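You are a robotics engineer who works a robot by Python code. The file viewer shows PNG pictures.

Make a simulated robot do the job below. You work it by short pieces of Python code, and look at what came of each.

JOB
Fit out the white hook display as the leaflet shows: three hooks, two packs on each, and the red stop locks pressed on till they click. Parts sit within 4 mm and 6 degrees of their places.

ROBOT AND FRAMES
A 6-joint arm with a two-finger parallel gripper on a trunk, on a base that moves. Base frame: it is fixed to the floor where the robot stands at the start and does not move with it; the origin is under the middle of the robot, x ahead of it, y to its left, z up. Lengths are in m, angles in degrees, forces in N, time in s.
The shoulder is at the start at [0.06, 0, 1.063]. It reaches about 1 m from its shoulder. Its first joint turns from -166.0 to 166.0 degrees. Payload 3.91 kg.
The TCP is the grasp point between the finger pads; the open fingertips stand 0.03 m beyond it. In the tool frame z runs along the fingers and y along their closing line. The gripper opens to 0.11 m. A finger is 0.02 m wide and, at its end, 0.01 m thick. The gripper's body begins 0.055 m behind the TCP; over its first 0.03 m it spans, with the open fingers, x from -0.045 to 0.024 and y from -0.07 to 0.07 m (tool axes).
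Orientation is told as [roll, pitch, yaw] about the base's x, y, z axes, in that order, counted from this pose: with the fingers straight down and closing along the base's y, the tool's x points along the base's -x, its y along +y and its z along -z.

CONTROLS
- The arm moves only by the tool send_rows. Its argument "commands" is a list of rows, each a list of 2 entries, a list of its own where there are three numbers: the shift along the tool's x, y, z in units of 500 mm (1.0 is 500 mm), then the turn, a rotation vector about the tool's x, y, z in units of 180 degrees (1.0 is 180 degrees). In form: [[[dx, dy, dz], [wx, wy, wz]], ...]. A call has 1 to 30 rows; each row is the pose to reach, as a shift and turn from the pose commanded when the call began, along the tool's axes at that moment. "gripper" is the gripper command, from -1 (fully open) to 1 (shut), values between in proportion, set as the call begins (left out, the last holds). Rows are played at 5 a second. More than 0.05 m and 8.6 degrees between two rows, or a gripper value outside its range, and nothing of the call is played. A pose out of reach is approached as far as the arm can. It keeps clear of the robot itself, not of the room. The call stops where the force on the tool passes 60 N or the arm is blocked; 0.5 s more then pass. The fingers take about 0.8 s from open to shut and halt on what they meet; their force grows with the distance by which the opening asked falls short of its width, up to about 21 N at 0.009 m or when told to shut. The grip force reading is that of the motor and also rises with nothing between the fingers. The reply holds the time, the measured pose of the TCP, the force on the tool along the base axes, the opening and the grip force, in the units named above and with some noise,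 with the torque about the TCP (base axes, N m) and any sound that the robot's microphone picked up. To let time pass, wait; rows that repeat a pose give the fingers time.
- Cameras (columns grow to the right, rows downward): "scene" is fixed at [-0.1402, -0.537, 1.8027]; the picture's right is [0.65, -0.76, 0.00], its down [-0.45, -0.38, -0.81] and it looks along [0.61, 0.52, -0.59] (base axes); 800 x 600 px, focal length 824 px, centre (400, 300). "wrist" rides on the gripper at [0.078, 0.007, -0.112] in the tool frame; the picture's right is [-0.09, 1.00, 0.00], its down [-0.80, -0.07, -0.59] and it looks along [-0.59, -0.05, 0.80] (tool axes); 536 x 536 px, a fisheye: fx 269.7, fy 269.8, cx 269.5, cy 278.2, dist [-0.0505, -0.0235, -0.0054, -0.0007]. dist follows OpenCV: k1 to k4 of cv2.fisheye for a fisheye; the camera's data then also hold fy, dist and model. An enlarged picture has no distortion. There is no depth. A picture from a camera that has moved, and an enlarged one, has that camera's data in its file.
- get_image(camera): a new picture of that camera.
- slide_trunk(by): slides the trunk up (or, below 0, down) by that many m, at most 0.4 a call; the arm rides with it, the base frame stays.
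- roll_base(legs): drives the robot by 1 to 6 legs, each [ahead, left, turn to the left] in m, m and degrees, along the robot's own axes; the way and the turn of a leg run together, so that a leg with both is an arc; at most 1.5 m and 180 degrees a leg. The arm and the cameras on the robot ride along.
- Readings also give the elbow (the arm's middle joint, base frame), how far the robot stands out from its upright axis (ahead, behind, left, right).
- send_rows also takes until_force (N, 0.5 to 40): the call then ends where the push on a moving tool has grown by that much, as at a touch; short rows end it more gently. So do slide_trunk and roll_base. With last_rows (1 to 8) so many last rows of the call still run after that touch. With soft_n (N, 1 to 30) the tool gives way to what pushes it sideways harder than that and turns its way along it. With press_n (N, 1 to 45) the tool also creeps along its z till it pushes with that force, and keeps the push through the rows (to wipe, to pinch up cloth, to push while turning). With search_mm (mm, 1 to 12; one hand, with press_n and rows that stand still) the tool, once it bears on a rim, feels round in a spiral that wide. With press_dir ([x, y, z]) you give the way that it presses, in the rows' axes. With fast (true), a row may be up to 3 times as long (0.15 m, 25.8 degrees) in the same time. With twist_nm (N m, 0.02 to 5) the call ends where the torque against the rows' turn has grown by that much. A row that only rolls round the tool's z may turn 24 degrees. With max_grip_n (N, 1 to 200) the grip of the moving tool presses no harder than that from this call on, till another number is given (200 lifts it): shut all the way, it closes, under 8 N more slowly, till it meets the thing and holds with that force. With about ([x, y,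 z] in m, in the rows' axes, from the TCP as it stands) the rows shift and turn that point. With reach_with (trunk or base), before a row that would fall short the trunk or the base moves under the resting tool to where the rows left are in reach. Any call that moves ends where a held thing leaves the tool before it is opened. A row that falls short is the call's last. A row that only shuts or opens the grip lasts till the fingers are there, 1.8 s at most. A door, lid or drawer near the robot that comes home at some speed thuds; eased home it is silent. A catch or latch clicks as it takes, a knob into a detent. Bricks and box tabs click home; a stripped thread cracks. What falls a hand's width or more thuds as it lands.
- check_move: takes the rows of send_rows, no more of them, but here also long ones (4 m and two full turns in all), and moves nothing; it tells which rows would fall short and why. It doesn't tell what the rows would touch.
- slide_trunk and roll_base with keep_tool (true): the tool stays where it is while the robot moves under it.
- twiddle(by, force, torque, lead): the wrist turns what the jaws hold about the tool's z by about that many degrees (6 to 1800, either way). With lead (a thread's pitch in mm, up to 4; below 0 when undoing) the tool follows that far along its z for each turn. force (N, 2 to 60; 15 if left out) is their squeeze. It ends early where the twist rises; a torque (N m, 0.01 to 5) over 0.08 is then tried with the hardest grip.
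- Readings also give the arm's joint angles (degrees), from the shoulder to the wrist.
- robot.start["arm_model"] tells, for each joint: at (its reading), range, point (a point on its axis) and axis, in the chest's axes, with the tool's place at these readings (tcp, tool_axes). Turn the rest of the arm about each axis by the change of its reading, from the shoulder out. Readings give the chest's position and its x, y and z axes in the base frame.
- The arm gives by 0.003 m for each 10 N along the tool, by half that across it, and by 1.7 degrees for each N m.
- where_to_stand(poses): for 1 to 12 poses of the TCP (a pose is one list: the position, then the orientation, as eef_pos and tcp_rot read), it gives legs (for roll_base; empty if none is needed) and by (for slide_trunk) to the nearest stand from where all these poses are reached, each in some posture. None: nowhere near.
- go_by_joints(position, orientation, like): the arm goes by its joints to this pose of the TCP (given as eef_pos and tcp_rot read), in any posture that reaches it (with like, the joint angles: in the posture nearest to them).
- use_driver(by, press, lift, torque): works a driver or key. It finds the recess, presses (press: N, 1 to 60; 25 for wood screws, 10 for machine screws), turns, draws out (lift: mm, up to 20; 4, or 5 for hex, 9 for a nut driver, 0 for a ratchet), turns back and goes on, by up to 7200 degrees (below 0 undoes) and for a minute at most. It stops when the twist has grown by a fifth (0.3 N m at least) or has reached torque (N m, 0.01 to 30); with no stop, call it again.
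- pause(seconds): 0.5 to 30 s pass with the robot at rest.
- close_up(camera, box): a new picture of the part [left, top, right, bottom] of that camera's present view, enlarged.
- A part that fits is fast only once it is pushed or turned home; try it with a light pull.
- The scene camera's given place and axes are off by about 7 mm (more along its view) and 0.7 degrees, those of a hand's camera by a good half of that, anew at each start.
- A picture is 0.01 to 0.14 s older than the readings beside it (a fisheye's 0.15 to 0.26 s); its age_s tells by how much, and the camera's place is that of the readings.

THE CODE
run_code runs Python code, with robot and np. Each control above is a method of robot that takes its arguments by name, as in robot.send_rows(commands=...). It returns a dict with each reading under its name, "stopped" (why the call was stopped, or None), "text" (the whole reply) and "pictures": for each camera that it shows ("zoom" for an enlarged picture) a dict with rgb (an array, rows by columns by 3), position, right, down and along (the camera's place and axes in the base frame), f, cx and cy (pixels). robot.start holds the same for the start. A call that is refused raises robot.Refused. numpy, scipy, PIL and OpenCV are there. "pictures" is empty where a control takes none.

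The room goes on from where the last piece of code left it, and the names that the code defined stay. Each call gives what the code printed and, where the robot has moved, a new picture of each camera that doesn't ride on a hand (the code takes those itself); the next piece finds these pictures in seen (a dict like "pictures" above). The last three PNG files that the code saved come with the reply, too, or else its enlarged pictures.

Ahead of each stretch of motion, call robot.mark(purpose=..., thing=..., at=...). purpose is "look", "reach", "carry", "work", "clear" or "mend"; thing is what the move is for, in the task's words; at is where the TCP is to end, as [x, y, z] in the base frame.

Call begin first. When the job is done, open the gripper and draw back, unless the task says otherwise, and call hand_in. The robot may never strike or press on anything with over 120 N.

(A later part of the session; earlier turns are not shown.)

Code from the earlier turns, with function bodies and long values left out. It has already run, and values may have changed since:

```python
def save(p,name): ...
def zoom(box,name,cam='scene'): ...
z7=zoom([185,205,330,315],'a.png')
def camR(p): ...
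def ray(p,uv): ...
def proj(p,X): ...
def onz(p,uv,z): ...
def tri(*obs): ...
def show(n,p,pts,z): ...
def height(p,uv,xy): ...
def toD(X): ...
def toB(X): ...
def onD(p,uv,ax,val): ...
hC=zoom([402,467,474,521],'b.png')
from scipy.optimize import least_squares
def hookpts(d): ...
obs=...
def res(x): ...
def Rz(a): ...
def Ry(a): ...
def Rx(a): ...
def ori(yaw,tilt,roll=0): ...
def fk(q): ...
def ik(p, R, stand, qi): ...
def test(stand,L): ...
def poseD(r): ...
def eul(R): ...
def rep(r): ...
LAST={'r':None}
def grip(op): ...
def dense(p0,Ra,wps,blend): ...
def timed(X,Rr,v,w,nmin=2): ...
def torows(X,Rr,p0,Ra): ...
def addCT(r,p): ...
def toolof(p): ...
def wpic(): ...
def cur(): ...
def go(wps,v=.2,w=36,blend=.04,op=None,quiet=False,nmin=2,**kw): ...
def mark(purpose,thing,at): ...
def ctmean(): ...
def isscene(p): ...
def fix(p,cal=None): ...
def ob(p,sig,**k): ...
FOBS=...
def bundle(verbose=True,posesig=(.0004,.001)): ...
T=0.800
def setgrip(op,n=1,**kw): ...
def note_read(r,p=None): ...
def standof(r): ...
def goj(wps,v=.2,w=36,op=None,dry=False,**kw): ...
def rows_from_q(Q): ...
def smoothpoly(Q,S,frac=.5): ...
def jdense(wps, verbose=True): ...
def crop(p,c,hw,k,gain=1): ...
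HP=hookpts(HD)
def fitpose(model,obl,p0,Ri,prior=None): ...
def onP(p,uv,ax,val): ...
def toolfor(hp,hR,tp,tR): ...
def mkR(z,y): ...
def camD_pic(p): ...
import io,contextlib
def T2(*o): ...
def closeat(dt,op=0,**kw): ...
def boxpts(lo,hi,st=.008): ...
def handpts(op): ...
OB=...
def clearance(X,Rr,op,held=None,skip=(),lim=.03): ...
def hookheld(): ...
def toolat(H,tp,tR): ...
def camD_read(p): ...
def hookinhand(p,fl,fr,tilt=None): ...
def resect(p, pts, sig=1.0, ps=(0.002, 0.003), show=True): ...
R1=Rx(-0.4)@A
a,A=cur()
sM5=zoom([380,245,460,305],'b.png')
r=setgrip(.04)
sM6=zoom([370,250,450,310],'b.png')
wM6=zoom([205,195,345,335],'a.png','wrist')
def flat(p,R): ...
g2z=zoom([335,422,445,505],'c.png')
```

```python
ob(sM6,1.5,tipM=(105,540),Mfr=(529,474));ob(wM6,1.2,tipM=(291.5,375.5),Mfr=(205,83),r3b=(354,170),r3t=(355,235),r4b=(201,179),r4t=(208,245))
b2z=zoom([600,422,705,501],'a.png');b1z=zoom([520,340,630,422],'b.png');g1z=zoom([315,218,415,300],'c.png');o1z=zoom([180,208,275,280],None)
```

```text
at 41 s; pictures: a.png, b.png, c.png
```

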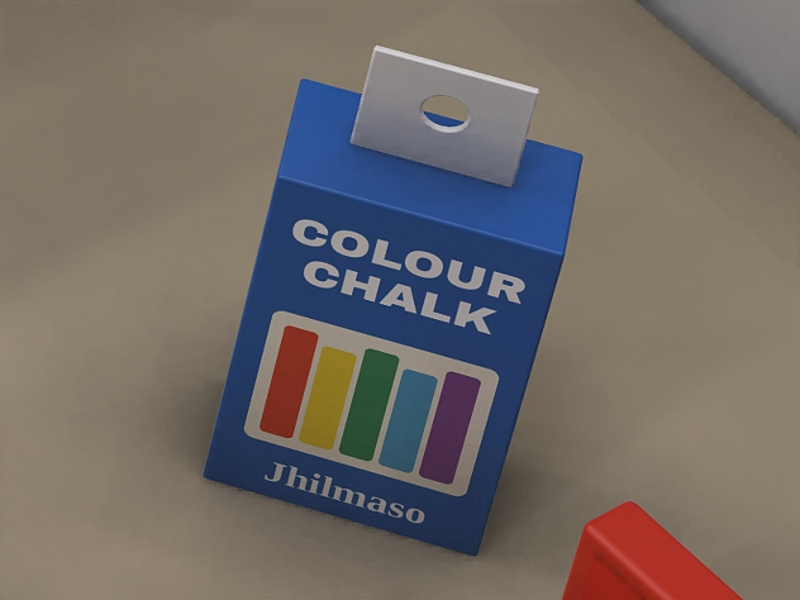

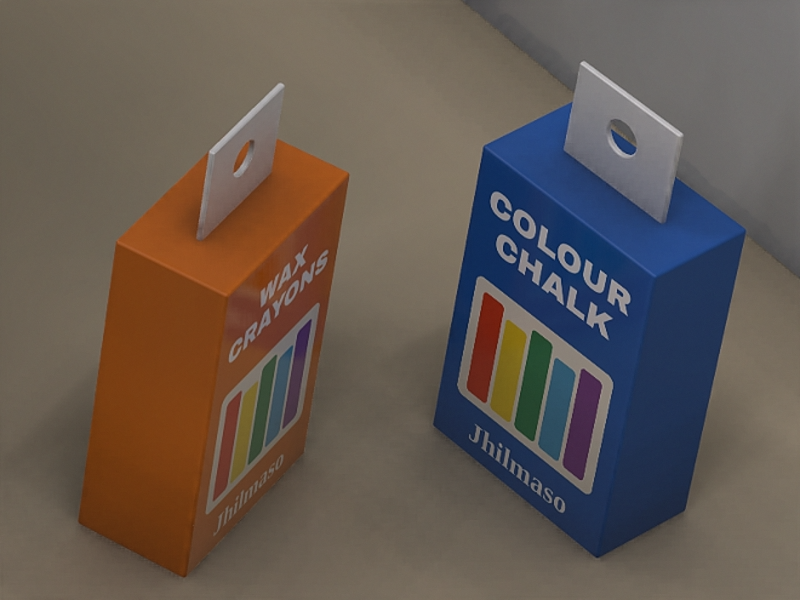

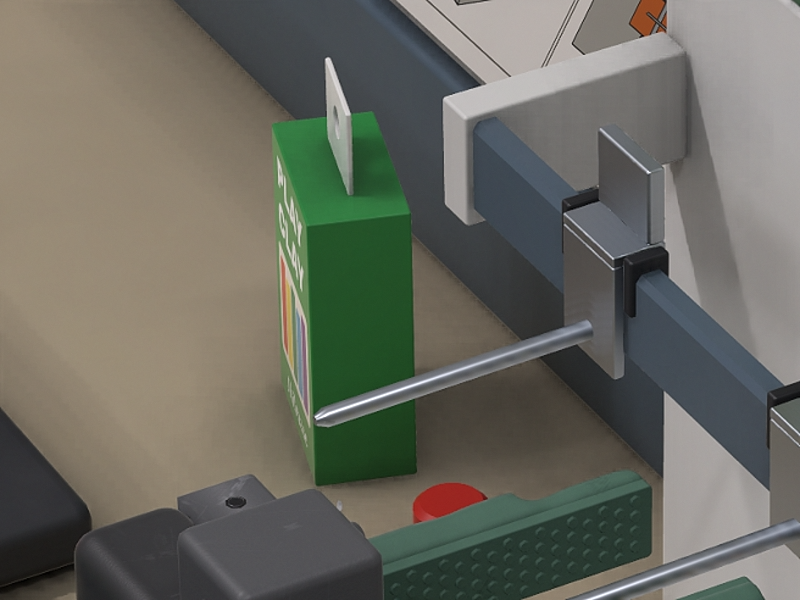

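```python
def camD_avg(p):
    if isscene(p): return camD_pic(p)
    c1,C1=camD_pic(p);c2,C2=camD_read(p);U,_,V=np.linalg.svd(C1+C2);return (c1+c2)/2,U@V
camD=camD_avg
PT=bundle(False,posesig=(.0005,.0015))
for k in ['r1t','r2t','r3t','r4t','r5t','r6t','Atip','Btip','tipL','tipM','Lfr','Mfr','Bfl','g2a']: print(k,PT[k])
def packpts(d):
    D,W,H,tw,th,hz,hr=d;t=.0007
    return dict(fl=(-D/2,W/2,0),fr=(-D/2,-W/2,0),bl=(D/2,W/2,0),br=(D/2,-W/2,0),flb=(-D/2,W/2,-H),frb=(-D/2,-W/2,-H),blb=(D/2,W/2,-H),brb=(D/2,-W/2,-H),
     tl=(0,tw/2,th),tr=(0,-tw/2,th),tlb=(-t,tw/2,0),trb=(-t,-tw/2,0),h=(-t,0,hz),hl=(-t,hr,hz),hr=(-t,-hr,hz),hc=(0,0,hz))
pobs={'g2':(g2z,dict(fl=(299,113),bl=(432,81),br=(517,265),fr=(380,301),frb=(383,588),brb=(513,554),tl=(382,44),tr=(430,150),trb=(427,240),h=(402,137))),
'b2':(b2z,dict(fl=(277,177),bl=(301,78),br=(583,154),fr=(562,255),flb=(203,477),frb=(477,556),tl=(375,47),tr=(539,90),tlb=(350,144),trb=(513,187),h=(445,114),hl=(420.5,107.5),hr=(469.5,120.5))),
'b1':(b1z,dict(fl=(483,146),fr=(655,278),br=(746,232),flb=(433,426),frb=(598,558),brb=(685,511),tl=(582,62),tr=(682,135),tlb=(563,149),trb=(664,223),h=(622,138))),
'o2':(b1z,dict(fl=(226,296),bl=(116,242),fr=(350,174),flb=(185,578),blb=(78,524),tl=(211,152),tr=(282,83),tlb=(201,240),h=(245,158))),
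'g1':(g1z,dict(fl=(271,123),bl=(373,112),br=(411,213),fr=(307,225),frb=(316,485),brb=(417,472),tl=(328,58),tr=(348,112),trb=(348,195))),
'o1':(z7,dict(fl=(62,126),bl=(135,107),br=(182,171),fr=(108,191),frb=(140,383),brb=(211,363),tl=(98,69),tr=(128,107)))}
init={'g2':(.473,.204,-12),'b2':(.825,.006,37),'b1':(.881,.184,3),'o2':(.8,.223,109),'g1':(.704,.747,-18),'o1':(.448,.938,0)}
FF={k:fix(v[0]) for k,v in pobs.items()}
def res(x):
    o=[];pts=packpts(x[18:])
    for i,(k,(p,obb)) in enumerate(pobs.items()):
        R=Rz(np.degrees(x[3*i+2]));t=np.array([x[3*i],x[3*i+1],T+x[20]])
        for n,uv in obb.items(): o+=list(proj(FF[k],R@np.array(pts[n])+t)[0]-uv)
    return o
s=least_squares(res,np.r_[np.ravel([(init[k][0],init[k][1],np.radians(init[k][2])) for k in pobs]),.029,.055,.089,.032,.026,.014,.005]);print(np.std(s.fun),s.x[18:])
PD=s.x[18:].copy();PP=packpts(PD);PK={k:(s.x[3*i],s.x[3*i+1],np.degrees(s.x[3*i+2])) for i,k in enumerate(pobs)}
for k,v in PK.items():
    print(k,np.array(v));OB[k]=((v[0],v[1],T+PD[2]/2),tuple(PD[:3]/2),v[2]);OB[k+'t']=((v[0],v[1],T+PD[2]+PD[4]/2),(.001,PD[3]/2,PD[4]/2),v[2])
OB['prongM']=((.607,.403,.993),(.038,.003,.003),0);OB['hookM']=((.652,.403,1.013),(.008,.012,.028),0)
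hp,hR=fitpose(HP,[obs['C']],(.5,.4,.8),np.eye(3),flat);C=hp+hR@HP['tip'];print(C)
WP=[((.52,.402,1.03),ori(0,88)),((C[0],C[1],.99),ori(1,0),(0,50,-22)),((C[0],C[1],.873),ori(1,0))]
clearance(*jdense(WP),.04);goj(WP,dry=True,v=.18,w=34)
```

```text
cost 43.64032373618161 n 309 192
s [-0.0005 -0.0059 -0.0024 -0.0039  0.0011 -0.0044] 
w [-0.0044  0.0002  0.0044 -0.0069 -0.0005 -0.0008] sd [0.0004 0.0006 0.0006 0.003  0.0023 0.0017] fing [0.0098 0.001  0.0295]
[[ 0.0005  0.0004  0.     -0.0013  0.0018 -0.0004]
 [ 0.0003  0.0001 -0.0001 -0.0004  0.0006  0.    ]
 [-0.0004  0.0001 -0.      0.0005 -0.0004  0.    ]
 [ 0.0001  0.0003 -0.     -0.0008  0.0002  0.0001]
 [ 0.0006  0.001   0.0002 -0.0012  0.0008  0.0005]
 [ 0.0001 -0.0008 -0.0001  0.0011  0.0001 -0.0001]
 [-0.0001 -0.0003 -0.0011  0.0015 -0.0011 -0.0003]
 [-0.0005 -0.0003  0.0002  0.0002 -0.0008 -0.0003]
 [-0.0001  0.0004  0.0003 -0.0007 -0.0004  0.0003]
 [-0.0004 -0.0001  0.0002 -0.0002 -0.0004 -0.    ]]
[('H1fr', 's', [1.6, 2.9]), ('H2fr', 's', [-1.7, -3.7])]
r1t [0.6477 0.5124 1.0221]
r2t [0.6477 0.4827 1.0221]
r3t [0.6478 0.4174 1.0221]
r4t [0.6478 0.3879 1.0222]
r5t [0.6477 0.3225 1.0221]
r6t [0.6478 0.293  1.0225]
Atip [0.4846 0.6473 0.8882]
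Btip [0.4475 0.5403 0.8889]
tipL [0.5712 0.4976 0.9942]
tipM [0.571  0.4026 0.9936]
Lfr [0.6461 0.4862 0.9866]
Mfr [0.6462 0.3907 0.9869]
Bfl [0.4397 0.5521 0.8133]
g2a [0.4647 0.2307 0.8005]
0.9750148666126982 [0.0295 0.0555 0.0896 0.0316 0.0271 0.0152 0.0048]
g2 [  0.4735   0.2003 -11.7654]
b2 [ 0.8267  0.0041 37.467 ]
b1 [0.8811 0.1815 3.5111]
o2 [  0.8      0.2208 110.2315]
g1 [  0.7041   0.7403 -17.3709]
o1 [ 0.4463  0.9295 -0.8602]
fit rms 0.85 max 2.4 pos [0.5213 0.1286 0.8   ] rot [-0.    0.    0.91]
[0.4973 0.1283 0.8895]
[[ -9.  54.   0. 104.   9. -68.  -4.]
 [-10.  50.   0. 110.  10. -69.  -4.]
 [ -9.  47.   0. 115.  12. -70.  -4.]
 [  7.  32.   0. 105.   6.  -3. -13.]
 [ 19.  47.   0.  71.  -0.  64. -23.]
 [ 21.  51.   0.  71.  -0.  58. -23.]
 [ 21.  56.   0.  72.  -0.  51. -23.]]
clearances mm {'fing-rail': (26, 0.0), 'fing-g2': (6, 0.92), 'fing-hookC': (13, 0.99), 'fing-g2t': (24, 0.84), 'fing-prongM': (16, 0.07), 'fing-hookM': (26, 0.0), 'body-g2t': (11, 0.99)}
[[ -9.  54.   0. 104.   9. -68.  -4.]
 [-10.  50.   0. 110.  10. -69.  -4.]
 [ -9.  47.   0. 115.  12. -70.  -4.]
 [  7.  32.   0. 105.   6.  -3. -13.]
 [ 19.  47.   0.  71.  -0.  64. -23.]
 [ 21.  51.   0.  71.  -0.  58. -23.]
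 [ 21.  56.   0.  72.  -0.  51. -23.]]
[0.58  0.402 1.   ] [ 1.    0.   -0.01] cam [0.468 0.407 0.922]
[0.554 0.402 1.013] [ 1.    0.   -0.02] cam [0.441 0.407 0.937]
[0.527 0.383 1.023] [ 1.   -0.04 -0.04] cam [0.414 0.393 0.948]
[0.522 0.371 1.023] [ 0.99 -0.04 -0.15] cam [0.4   0.381 0.962]
[0.518 0.356 1.022] [ 0.96 -0.05 -0.26] cam [0.39  0.365 0.976]
[0.515 0.337 1.02 ] [ 0.93 -0.06 -0.37] cam [0.383 0.348 0.989]
[0.513 0.316 1.017] [ 0.87 -0.08 -0.48] cam [0.378 0.327 1.001]
[0.511 0.294 1.014] [ 0.81 -0.09 -0.58] cam [0.375 0.307 1.014]
[0.509 0.272 1.011] [ 0.74 -0.1  -0.67] cam [0.374 0.286 1.026]
[0.507 0.251 1.008] [ 0.65 -0.1  -0.75] cam [0.375 0.265 1.039]
[0.506 0.23  1.005] [ 0.56 -0.1  -0.82] cam [0.378 0.245 1.051]
[0.504 0.212 1.001] [ 0.46 -0.09 -0.88] cam [0.383 0.226 1.062]
[0.503 0.197 0.997] [ 0.36 -0.07 -0.93] cam [0.39  0.208 1.072]
[0.502 0.183 0.992] [ 0.25 -0.05 -0.97] cam [0.398 0.192 1.08 ]
[0.501 0.171 0.987] [ 0.14 -0.03 -0.99] cam [0.408 0.177 1.087]
[0.5   0.161 0.982] [ 0.02 -0.   -1.  ] cam [0.419 0.162 1.092]
[0.498 0.142 0.967] [-0.02  0.01 -1.  ] cam [0.421 0.144 1.08 ]
[0.497 0.128 0.935] [-0.  0. -1.] cam [0.419 0.133 1.046]
[0.497 0.128 0.9  ] [-0.  0. -1.] cam [0.419 0.133 1.012]
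[0.497 0.128 0.88 ] [-0.  0. -1.] cam [0.419 0.133 0.991]
[0.497 0.128 0.873] [ 0. -0. -1.] cam [0.418 0.133 0.984]
every row is in reach
at 41 s; pictures: scene
```

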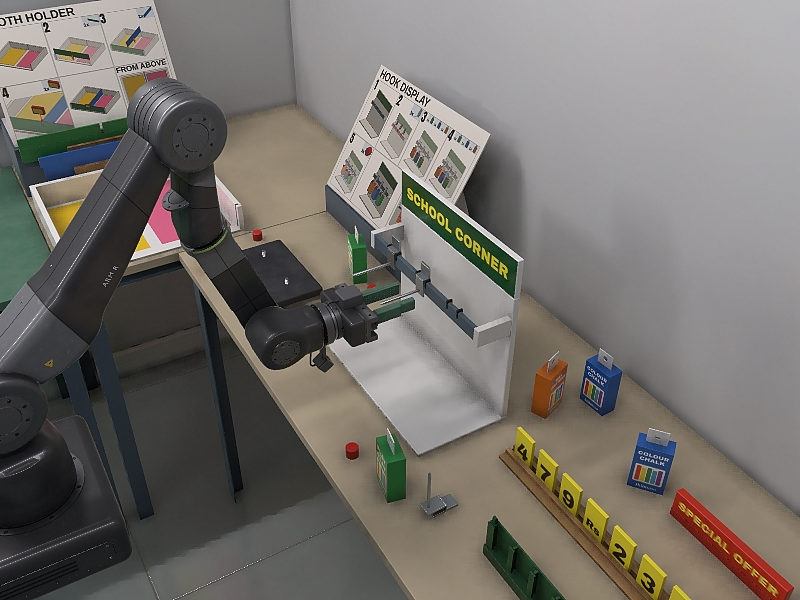

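```python
def go(wps,v=.2,w=36,blend=.04,op=None,nmin=2,**kw):
    p0,Ra=cur();X,Rr=timed(*dense(p0,Ra,wps,blend),v,w,nmin);rows=torows(X,Rr,p0,Ra)
    return play(rows,op,**kw)
def play(rows,op=None,**kw):
    assert len(rows)<=30,len(rows)
    c=robot.check_move(commands=rows)
    if 'every row is in reach' not in c['text']: raise Exception(c['text'])
    if op is not None: kw['gripper']=grip(op)
    r=robot.send_rows(commands=rows,**kw);LAST['r']=r;note_read(r);print(len(rows),'rows');rep(r);return r
def goj(wps,v=.2,w=36,op=None,dry=False,**kw):
    p0,Ra=cur();X,Rr=timed(*jdense(wps,False),v,w);rows=torows(X,Rr,p0,Ra)
    if dry: print(len(rows),robot.check_move(commands=rows[:30])['text']);return
    return play(rows,op,**kw)
def setgrip(op,n=1,**kw): return play([[[0,0,0],[0,0,0]]]*n,op,**kw)
mark('reach','hook',(C[0],C[1],.873))
r=goj(WP,v=.18,w=34,op=.026);print(cur())
wC2=zoom([205,175,335,305],'a.png','wrist');sC2=zoom([350,390,510,520],'b.png')
```

```text
21 rows
t 46.5 stop None pD [0.4981 0.1293 0.8721] z [ 0.0052  0.0018 -1.    ] y [-0.0166  0.9999  0.0017] F [-0.1  0.3  0.5] Tq [ 0.03 -0.01  0.  ] open 0.026 0.2
   q [21.2, 56.3, 0.0, 72.5, 0.2, 50.9, -22.7] baseD [-0.0756  0.4041] -0.6 chest z 1.0639
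   >> joints allow a turn about the tool's z of: [190.0, -150.0]
(array([0.4983, 0.1292, 0.8712]), array([[-0.9998, -0.018 ,  0.0047],
       [-0.018 ,  0.9998, -0.    ],
       [-0.0047, -0.0001, -1.    ]]))
at 47 s; pictures: scene, a.png, b.png
```

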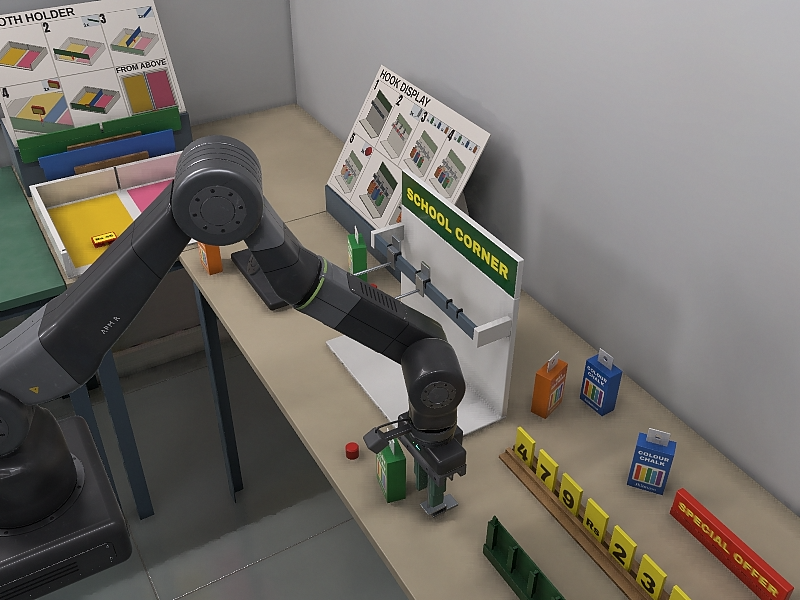

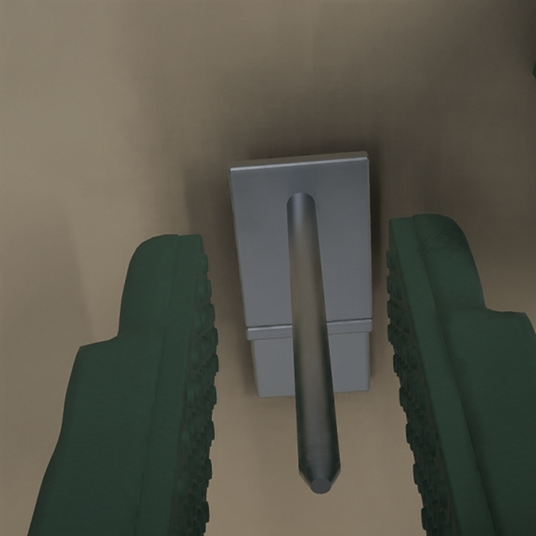

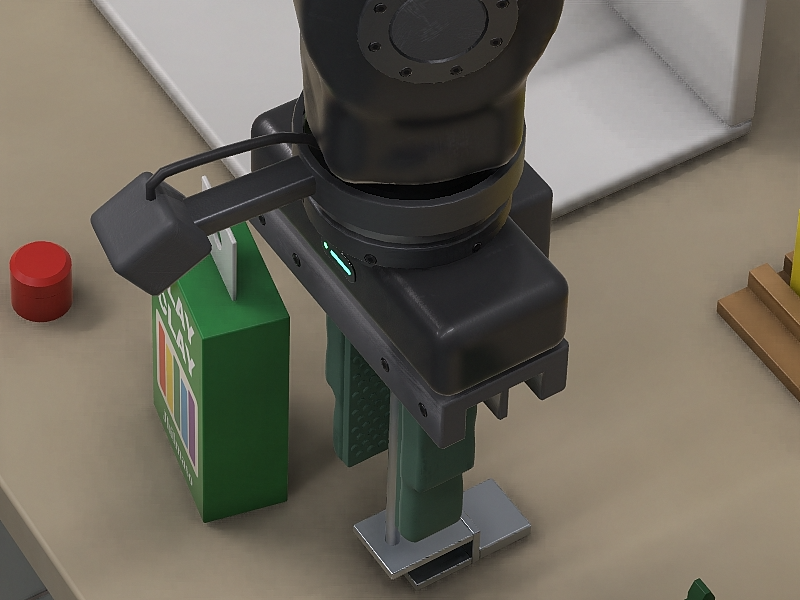

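```python
ob(wC2,1.5,Cfl=(369,157),Cfr=(229,169),Cbl=(373,331),Cbr=(246,340),Ctl=(370,391),Ctr=(259,398),Ctip=(320.5,486))
ob(hC,2,Cfl=(197,409),Cfr=(293,530),Cbl=(410,307),Cbr=(504,423),Ctl=(532,295),Ctr=(626,407),Ctip=(308,69))
FOBS+= [(wC2,.026,1,-1,(201,235),1.5),(wC2,.026,1,1,(389,219),1.5)]
a,A=cur();X=onP(wC2,(320.5,486),2,.889);d=A.T@(X-a);print(d)
closeat([0,d[1],0])
wC3=zoom([228,168,318,258],'a.png','wrist')
```

```text
[-0.      0.001  -0.0178]
t 47.6 stop None pD [0.4987 0.1316 0.8714] z [ 0.0052  0.0018 -1.    ] y [-0.0166  0.9999  0.0017] F [-0.3 -0.7  0.7] Tq [-0.01 -0.01 -0.01] open 0.0039 20.9
   q [21.1, 56.3, 0.0, 72.6, 0.2, 50.9, -22.7] baseD [-0.0756  0.4041] -0.6 chest z 1.0639
   >> mean force: [-0.18, 0.11, 0.03]
   >> joints allow a turn about the tool's z of: [190.0, -150.0]
at 48 s; pictures: scene, a.png
```

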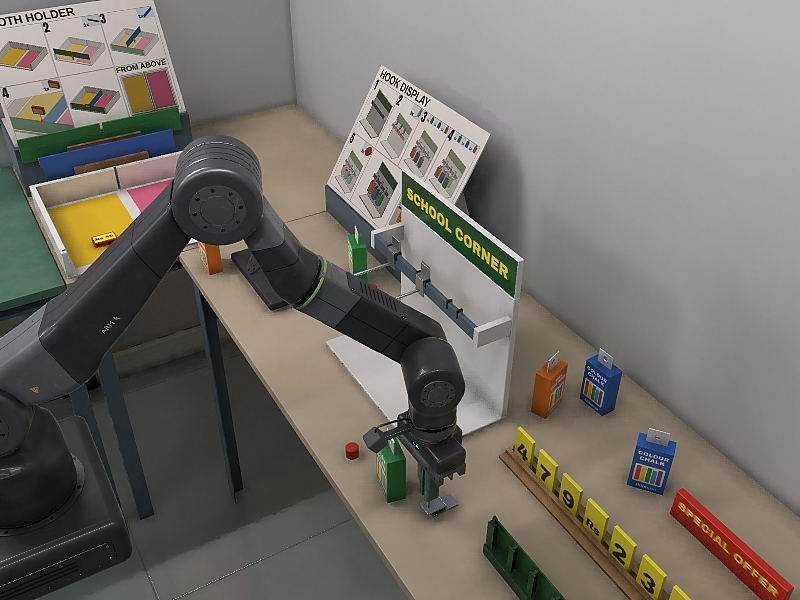

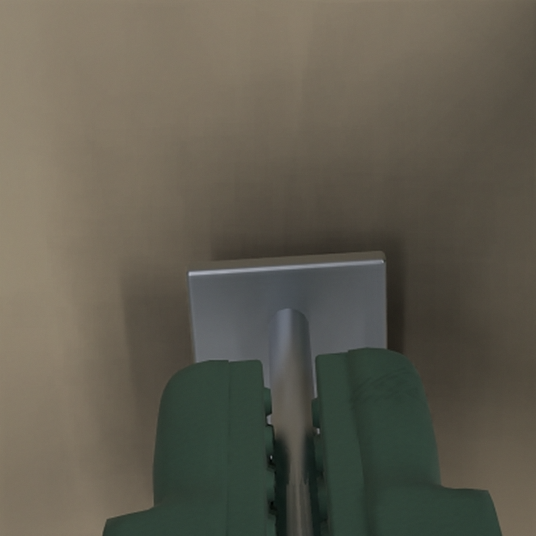

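```python
with contextlib.redirect_stdout(io.StringIO()): PT=bundle(False,posesig=(.0005,.0015))
for k in ['r5t','r6t','Cfl','Ctip','Bfl','Afl','tipL','tipM','Lfr','Mfr']: print(k,PT[k])
HT=hookinhand(wC3,(386.3,261),(188,273))
VS=[(PT[f'r{i}t'][1]+PT[f'r{i+1}t'][1])/2 for i in (1,3,5)];UR=PT['r5t'][0]+.0053;ZR=PT['r5t'][2]-.0038
tg=toolat(HT,(UR+.00725,VS[2],ZR+.0318+.009),Ry(-90));print(tg)
a,A=cur();OB.pop('hookC')
WP=[(a+[0,0,.15],A),((.515,.285,1.05),ori(0,86),(-5,-60,0)),(tg[0]+[-.02,0,.006],tg[1]),tg]
clearance(*jdense(WP),.004,hookheld(),lim=.04);goj(WP,dry=True,v=.18,w=34)
```

```text
r5t [0.6479 0.3226 1.0223]
r6t [0.648  0.2931 1.0227]
Cfl [0.4909 0.1422 0.8119]
Ctip [0.499  0.1302 0.8876]
Bfl [0.4399 0.5522 0.8132]
Afl [0.4796 0.6608 0.8124]
tipL [0.5713 0.4977 0.9943]
tipM [0.5712 0.4027 0.9937]
Lfr [0.6461 0.4862 0.9867]
Mfr [0.6463 0.3908 0.9871]
in hand [-0.0244 -0.0005  0.0737] -1.39 root [-0.0005  0.0001  0.0591]
(array([0.5868, 0.3077, 1.0347]), array([[ 0.0034, -0.    ,  1.    ],
       [-0.0242,  0.9997,  0.0001],
       [-0.9997, -0.0242,  0.0034]]))
[[ 21.  56.   0.  73.   0.  51. -23.]
 [ 21.  50.   0.  71.   0.  60. -23.]
 [ 19.  45.   0.  69.   0.  68. -23.]
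 [ 13.  30.   0. 103.  -5.   1.  -9.]
 [ 10.  43.   0. 116. -10. -66.   4.]
 [  6.  45.   0. 114.  -8. -66.   2.]
 [  4.  47.   0. 110.  -5. -67.   1.]
 [  4.  48.   0. 108.  -5. -66.   1.]
 [  4.  49.   0. 106.  -5. -66.   1.]]
clearances mm {'fing-rail': (29, 0.99), 'fing-g2': (22, 0.0), 'fing-g2t': (39, 0.0), 'body-g2': (37, 0.0), 'body-g2t': (10, 0.0), 'held-table': (0, 0.0), 'held-rail': (5, 0.99), 'held-g2': (28, 0.16), 'held-g2t': (34, 0.25)}
22 every row is in reach
at 48 s; pictures: scene
```

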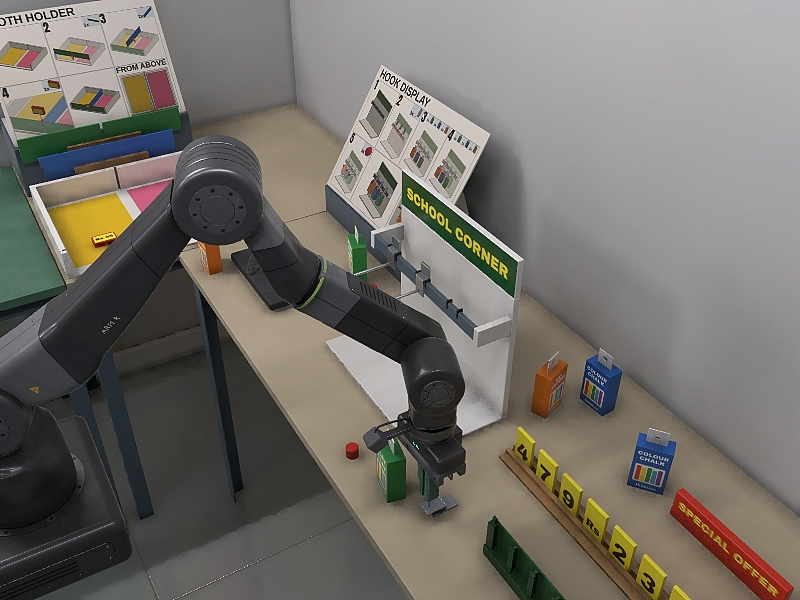

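```python
tg=(tg[0]+[.0017,0,0],tg[1])
WP=[(a+[0,0,.15],A),((.515,.285,1.05),ori(0,86),(-5,-60,0)),(tg[0]+[-.02,0,.006],tg[1]),tg]
mark('carry','hook',(.5885,VS[2],.994))
r=goj(WP,v=.18,w=34);print(cur())
wR4=zoom([228,168,318,258],'a.png','wrist');sR4=zoom([418,262,498,322],'b.png')
```

```text
22 rows
t 52.4 stop None pD [0.5877 0.3085 1.0374] z [ 1.     -0.0025  0.0067] y [ 0.0027  0.9996 -0.0271] F [ 0.1  0.  -0.1] Tq [ 0.02  0.02 -0.03] open 0.0039 21.2
   q [3.9, 49.4, 0.0, 105.6, -4.6, -65.5, 0.4] baseD [-0.0756  0.4041] -0.6 chest z 1.0643
   >> joints allow a turn about the tool's z of: [170.0, -170.0]
(array([0.5866, 0.3082, 1.037 ]), array([[ 0.0059,  0.003 ,  1.    ],
       [-0.0259,  0.9997, -0.0028],
       [-0.9996, -0.0259,  0.006 ]]))
at 52 s; pictures: scene, a.png, b.png
```

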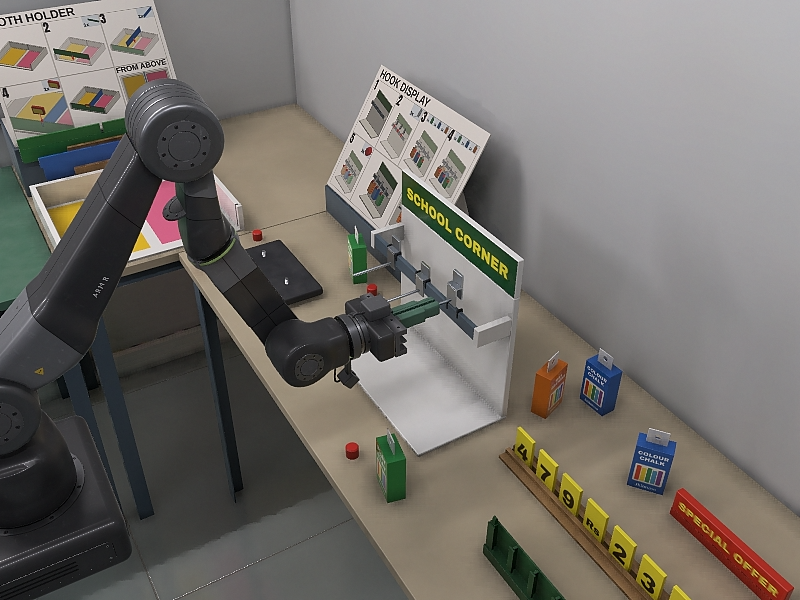

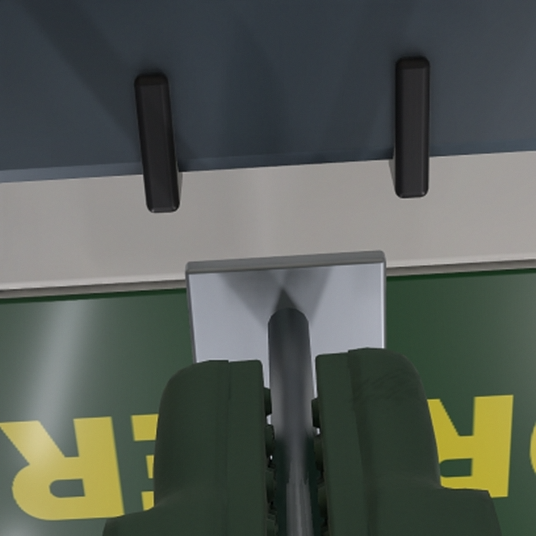

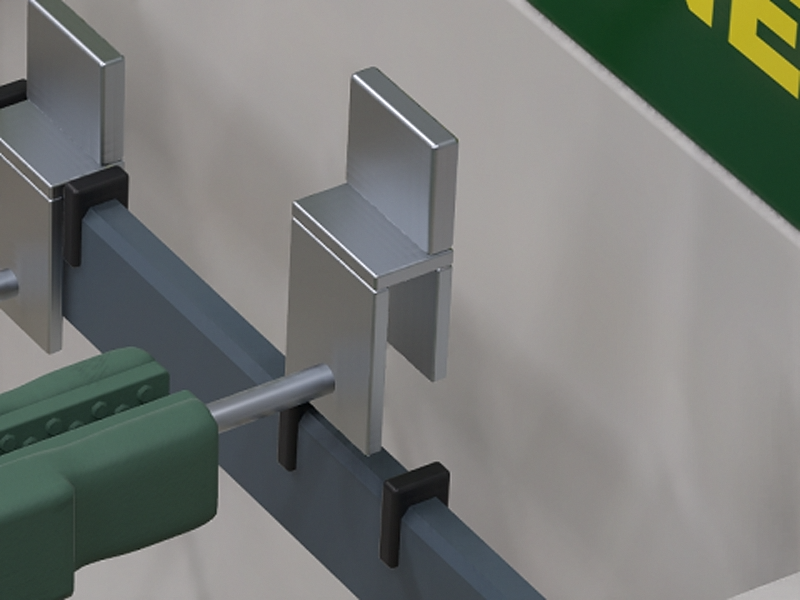

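```python
o4=dict(r5t=(411.5,197.5),r5b=(412.5,62),r6t=(163,212.5),r6b=(151,78));ob(wR4,1.5,**o4)
fR=resect(wR4,[(PT[k],v) for k,v in o4.items()])
h=tri((fR(wR4),(186,274)),(fix(sR4),(367,457)));print(h);o,d=ray(fR(wR4),(386,261));h2=o+d*(h[0][0]-o[0])/d[0];print(h2)
off=np.array([PT['Mfr'][0]-.0002-h[0][0],VS[2]-(h[0][1]+h2[1])/2,PT['Mfr'][2]-h[0][2]]);print(off)
```

```text
resect d [-0.9 -0.5 -0.9] [-0.09  0.04 -0.06] reading-pic [1.1 0.3 0.4] [-0.07 -0.04  0.02] res 1.5
(array([0.6446, 0.2952, 1.0288]), [0.39, 0.39])
[0.6446 0.3194 1.0289]
[ 0.0015  0.0006 -0.0417]
at 52 s; pictures: none, as the robot has not moved
```

```python
a,A=cur()
r=go([(a+[.0013,.0003,-.003],A),(a+[.0013,.0003,-.0445],A)],v=.025,blend=.002,until_force=4.5);print(cur())
sR5=zoom([410,272,490,332],'b.png')
```

```text
12 rows
t 55.4 stop stopped in row 12: the force on the tool changed by as much as was asked; the commanded pose now lies on the row's line, as far along as the tool got pD [0.588  0.3088 0.9956] z [0.9999 0.0011 0.0155] y [-0.0007  0.9996 -0.0273] F [-0.4  0.1  1.8] Tq [ 0.05 -0.02 -0.01] open 0.0039 20.9
   q [3.8, 55.8, 0.0, 104.4, -4.4, -71.2, -0.1] baseD [-0.0756  0.4041] -0.6 chest z 1.0643
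   >> joints allow a turn about the tool's z of: [170.0, -170.0]
   >> stopped in row 12: the force on the tool changed by as much as was asked; the commanded pose now lies on the row's line, as far along as the tool got
(array([0.5882, 0.3081, 0.9948]), array([[ 0.0152,  0.001 ,  0.9999],
       [-0.0264,  0.9997, -0.0006],
       [-0.9995, -0.0264,  0.0152]]))
at 55 s; pictures: scene, b.png
```

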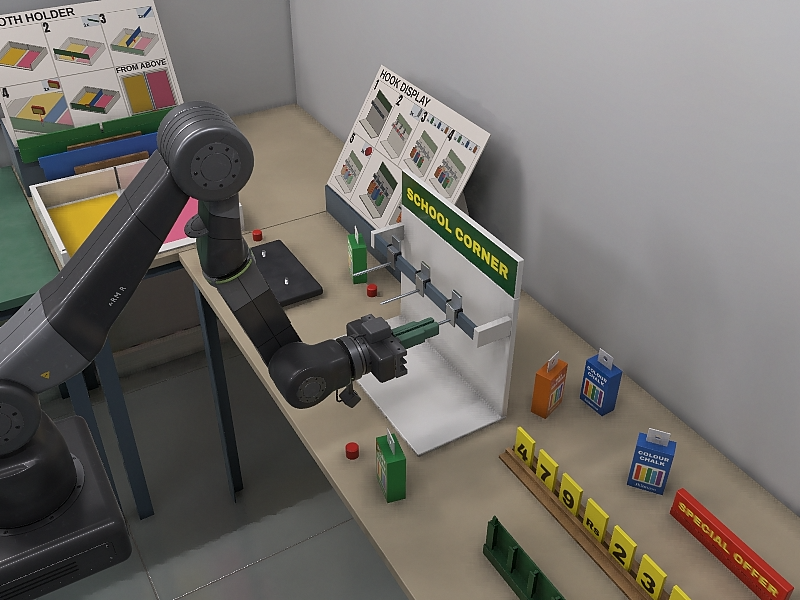

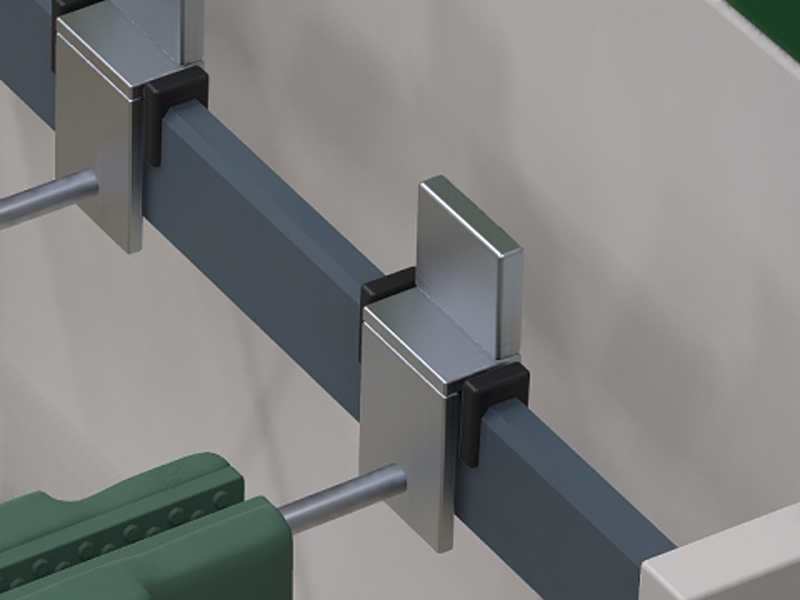

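```python
mark('clear','hook',cur()[0])
r=setgrip(.04)
sR6=zoom([400,277,480,337],'b.png');wR6=zoom([205,195,345,335],'a.png','wrist')
def packgrip(x,y,yaw,ztop,tilt=45,dx=-.017,dz=.002): return np.array([x,y,ztop])+Rz(yaw)@[dx,0,dz],ori(yaw,tilt)
ZT=T+PD[2]-.001
hang=lambda u,v:packgrip(u,v,0,.979)
for cz in (.86,.93):
    test((-0.078,0.404,0,cz),[('g1',*packgrip(*PK['g1'],ZT)),('o1',*packgrip(*PK['o1'],ZT)),('g2',*packgrip(*PK['g2'],ZT)),('b1',*packgrip(*PK['b1'],ZT))]+[(f'h{u}_{v}',*hang(u,v)) for v in (.498,.403,.308) for u in (.55,.63)])
    test((0.04,0.2,0,cz),[(k,*packgrip(*PK[k],ZT)) for k in ('g2','b1','b2','o2')]+[(f'h{u}_{v}',*hang(u,v)) for v in (.498,.403,.308) for u in (.55,)])
```

```text
1 rows
t 56.1 stop None pD [0.5876 0.3083 0.9961] z [ 1.     -0.0008  0.0066] y [ 0.0009  0.9998 -0.0217] F [0.  0.  0.5] Tq [0.01 0.   0.02] open 0.0398 0.1
   q [3.9, 55.5, 0.0, 104.6, -4.5, -70.6, 0.3] baseD [-0.0755  0.4042] -0.6 chest z 1.0643
   >> mean force: [-0.18, 0.26, 0.0]
   >> joints allow a turn about the tool's z of: [170.0, -170.0]
stand (-0.078, 0.404, 0, 0.86)
  g1 [-38.  58.   0.  47. -45.  56.  75.] 0.0 elbow [0.25 0.61 1.13] wrist [0.55 0.79 1.04]
  o1 [-64.  48.   0.  68. -51.  55.  92.] 0.0 elbow [0.1  0.66 1.19] wrist [0.28 0.93 1.04]
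  g2 [ 17.  20.   0. 102.  15.  14. -19.] 0.0 elbow [0.07 0.37 1.28] wrist [0.31 0.23 1.04]
  b1 [ 13.  75.   0.   2.  13.  59. -18.] 0.0067 elbow [0.37 0.31 1.02] wrist [0.72 0.17 1.03]
  h0.55_0.498 [-21.  19.   0.  95. -33.  27.  45.] 0.0 elbow [0.07 0.43 1.28] wrist [0.39 0.5  1.13]
  h0.63_0.498 [-18.  28.   0.  81. -26.  30.  36.] 0.0 elbow [0.13 0.45 1.26] wrist [0.47 0.5  1.13]
  h0.55_0.403 [ -9.  17.   0.  94. -15.  25.  20.] 0.0 elbow [0.06 0.41 1.29] wrist [0.39 0.4  1.13]
  h0.63_0.403 [ -8.  27.   0.  80. -12.  29.  16.] 0.0 elbow [0.13 0.42 1.27] wrist [0.47 0.4  1.13]
  h0.55_0.308 [ 4. 18.  0. 89.  6. 28. -8.] 0.0 elbow [0.07 0.4  1.28] wrist [0.39 0.31 1.13]
  h0.63_0.308 [ 3. 28.  0. 76.  4. 31. -6.] 0.0 elbow [0.14 0.39 1.26] wrist [0.47 0.31 1.13]
stand (0.04, 0.2, 0, 0.86)
  g2 [ -8.   2.   0. 136. -94.  14. 108.] 0.0 elbow [0.06 0.19 1.29] wrist [0.31 0.23 1.04]
  b1 [-4. 48.  0. 58. -0. 29.  0.] 0.0 elbow [0.38 0.22 1.19] wrist [0.72 0.17 1.04]
  b2 [ 22.  53.   0.  42.  42.  65. -71.] 0.0 elbow [0.39 0.08 1.16] wrist [ 0.7  -0.09  1.04]
  o2 [   6.   69.    0.   10.   45.  115. -101.] 0.0307 elbow [0.48 0.16 1.06] wrist [0.85 0.07 1.03]
  h0.55_0.498 [-52.  19.   0.  97. -51.  45.  83.] 0.0 elbow [0.16 0.27 1.28] wrist [0.39 0.5  1.13]
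  h0.55_0.403 [-42.  11.   0. 107. -51.  38.  77.] 0.0 elbow [0.12 0.22 1.29] wrist [0.39 0.4  1.13]
  h0.55_0.308 [-30.   5.   0. 112. -45.  30.  63.] 0.0 elbow [0.09 0.19 1.29] wrist [0.39 0.31 1.13]
stand (-0.078, 0.404, 0, 0.93)
  g1 [-38.  62.   0.  51. -50.  49.  83.] 0.0 elbow [0.26 0.62 1.18] wrist [0.55 0.79 1.04]
  o1 [-64.  52.   0.  72. -57.  50. 101.] 0.0 elbow [0.12 0.68 1.23] wrist [0.28 0.93 1.04]
  g2 [ 19.  27.   0. 102.  41.   8. -47.] 0.0 elbow [0.12 0.35 1.34] wrist [0.31 0.23 1.04]
  b1 [ 13.  77.   0.   9.  15.  51. -21.] 0.0 elbow [0.38 0.31 1.08] wrist [0.72 0.17 1.04]
  h0.55_0.498 [-18.  24.   0. 104. -57.  15.  69.] 0.0 elbow [0.1  0.44 1.34] wrist [0.39 0.5  1.13]
  h0.63_0.498 [-17.  33.   0.  88. -39.  19.  50.] 0.0 elbow [0.16 0.46 1.32] wrist [0.47 0.5  1.13]
  h0.55_0.403 [ -8.  22.   0. 102. -30.  12.  35.] 0.0 elbow [0.1  0.42 1.35] wrist [0.39 0.4  1.13]
  h0.63_0.403 [ -7.  31.   0.  87. -18.  18.  22.] 0.0 elbow [0.16 0.42 1.32] wrist [0.47 0.4  1.13]
  h0.55_0.308 [  4.  23.   0.  95.   9.  18. -12.] 0.0 elbow [0.1  0.39 1.35] wrist [0.39 0.31 1.13]
  h0.63_0.308 [ 3. 32.  0. 82.  6. 22. -8.] 0.0 elbow [0.16 0.39 1.32] wrist [0.47 0.31 1.13]
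stand (0.04, 0.2, 0, 0.93)
  g2 [ -4.  11.   0. 122. 107. -12. -95.] 0.0 elbow [0.13 0.2  1.36] wrist [0.31 0.23 1.04]
  b1 [-4. 53.  0. 62. -0. 20.  0.] 0.0 elbow [0.41 0.22 1.23] wrist [0.72 0.17 1.04]
  b2 [ 22.  57.   0.  45.  45.  60. -77.] 0.0 elbow [0.41 0.07 1.21] wrist [ 0.7  -0.09  1.04]
  o2 [   6.   74.    0.   11.   43.  112. -106.] 0.0 elbow [0.5  0.16 1.1 ] wrist [0.86 0.07 1.04]
  h0.55_0.498 [-50.  24.   0. 105. -63.  37.  98.] 0.0 elbow [0.18 0.3  1.34] wrist [0.39 0.5  1.13]
  h0.55_0.403 [-39.  17.   0. 115. -70.  28.  97.] 0.0 elbow [0.16 0.25 1.36] wrist [0.39 0.4  1.13]
  h0.55_0.308 [-24.  12.   0. 121. -75.  17.  92.] 0.0 elbow [0.13 0.21 1.36] wrist [0.39 0.31 1.13]
at 56 s; pictures: scene, b.png, a.png
```

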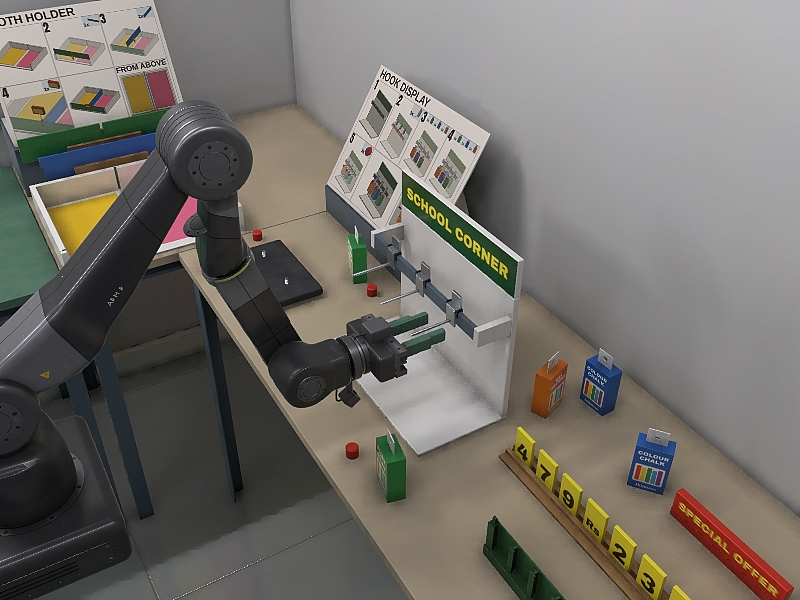

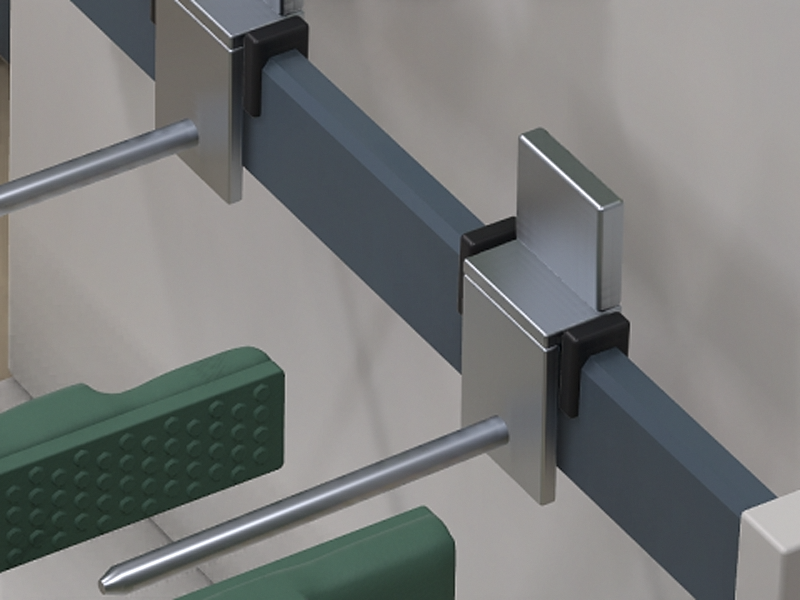

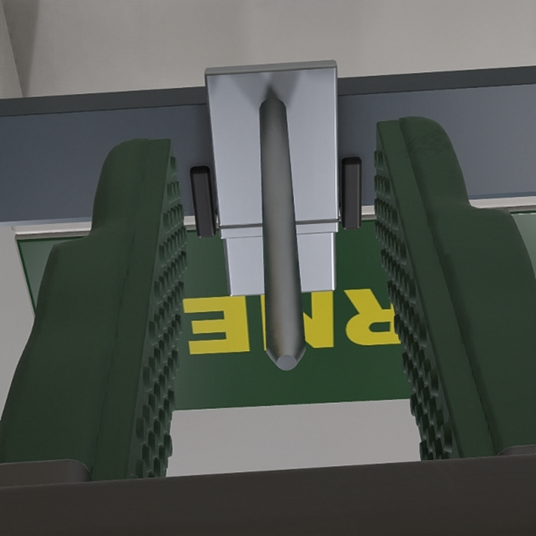

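```python
import time
wR6=zoom([205,195,345,335],'a.png','wrist');sR6b=zoom([400,277,480,337],'b.png')
OB['prongR']=((.607,.308,.993),(.038,.003,.003),0);OB['hookR']=((.652,.308,1.013),(.008,.012,.028),0)
mark('clear','hook',(.50,.295,1.02))
r=go([((.54,.308,1.012),ori(0,89)),((.50,.295,1.02),ori(-2,84))],v=.18,op=.08)
mark('reach','green pack',(.50,.295,1.02))
r=robot.slide_trunk(by=-0.204,keep_tool=True);LAST['r']=r;note_read(r);rep(r)
```

```text
5 rows
t 57.6 stop None pD [0.4996 0.2957 1.0199] z [ 0.9936 -0.039  -0.1063] y [0.0393 0.9992 0.0015] F [-0.1  0.3  0.1] Tq [-0.02  0.03  0.  ] open 0.08 0.1
   q [5.9, 45.4, 0.0, 119.1, -4.3, -68.6, 1.2] baseD [-0.0756  0.4041] -0.6 chest z 1.0643
   >> joints allow a turn about the tool's z of: [170.0, -170.0]
t 61.2 stop None pD [0.5018 0.2956 1.0198] z [ 0.9938 -0.0338 -0.1063] y [0.0341 0.9994 0.0006] F [ 0.8  0.9 -0.6] Tq [ 0.04 -0.02  0.02] open 0.08 0.0
   q [6.0, 14.4, 0.0, 112.0, -8.4, -30.7, 6.8] baseD [-0.0756  0.4041] -0.6 chest z 0.8589
at 61 s; pictures: scene, a.png, b.png
```

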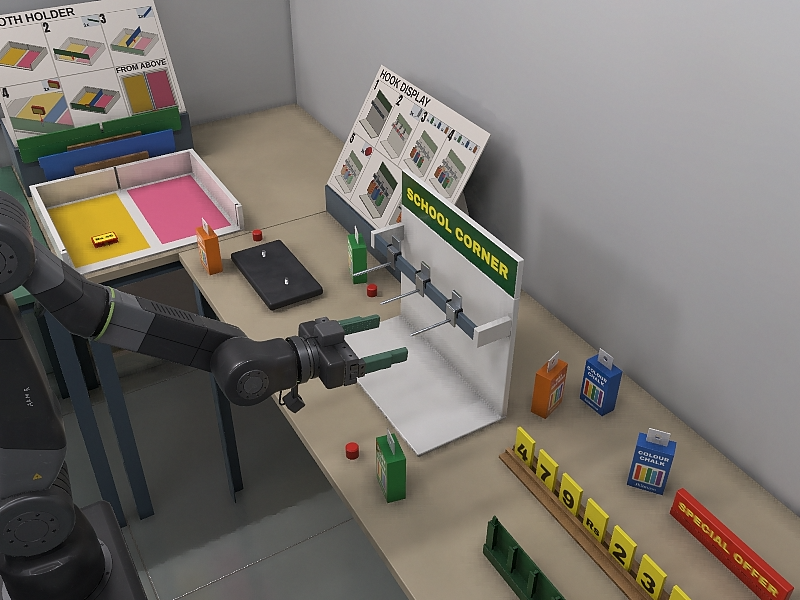

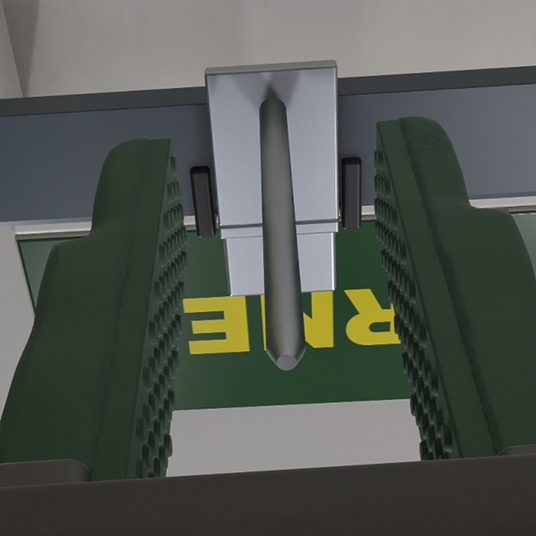

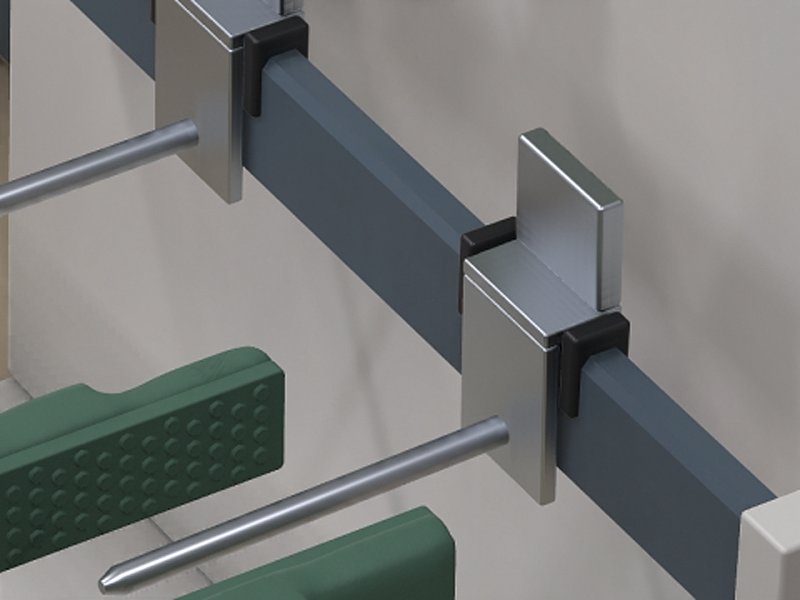

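```python
def settle():
    r=robot.pause(seconds=.5);LAST['r']=r;note_read(r);return r
g,G=packgrip(*PK['g2'],ZT);pre=g-G[:,2]*.045
WP=[(pre,G,(15,15,-19))]
clearance(*jdense(WP),.08,lim=.04)
mark('reach','green pack',g)
r=goj(WP,v=.18,w=30);settle();print(cur())
wg=wpic();save(wg,'a.png');wg1=zoom([170,120,370,320],'b.png','wrist');sg1=zoom([310,380,470,500],'c.png')
```

```text
[[  6.  14.   0. 112.  -8. -31.   7.]
 [  9.  11.   0. 110.   3.  -6.  -5.]
 [ 17.  13.   0. 104.  14.  18. -17.]]
clearances mm {'fing-g2': (20, 0.9), 'fing-g2t': (15, 0.73)}
10 rows
t 64.0 stop None pD [0.4274 0.21   0.9214] z [ 0.6964 -0.1423 -0.7034] y [0.2002 0.9798 0.    ] F [ 0.6 -0.1 -0.9] Tq [ 0.02 -0.03  0.01] open 0.08 0.1
   q [17.4, 12.9, 0.0, 104.2, 14.0, 18.3, -17.7] baseD [-0.0756  0.4041] -0.6 chest z 0.8589
   >> joints allow a turn about the tool's z of: [190.0, -150.0]
(array([0.4273, 0.21  , 0.9215]), array([[-0.69  ,  0.201 ,  0.6953],
       [ 0.1406,  0.9796, -0.1436],
       [-0.71  , -0.0013, -0.7042]]))
at 65 s; pictures: scene, a.png, b.png, c.png
```

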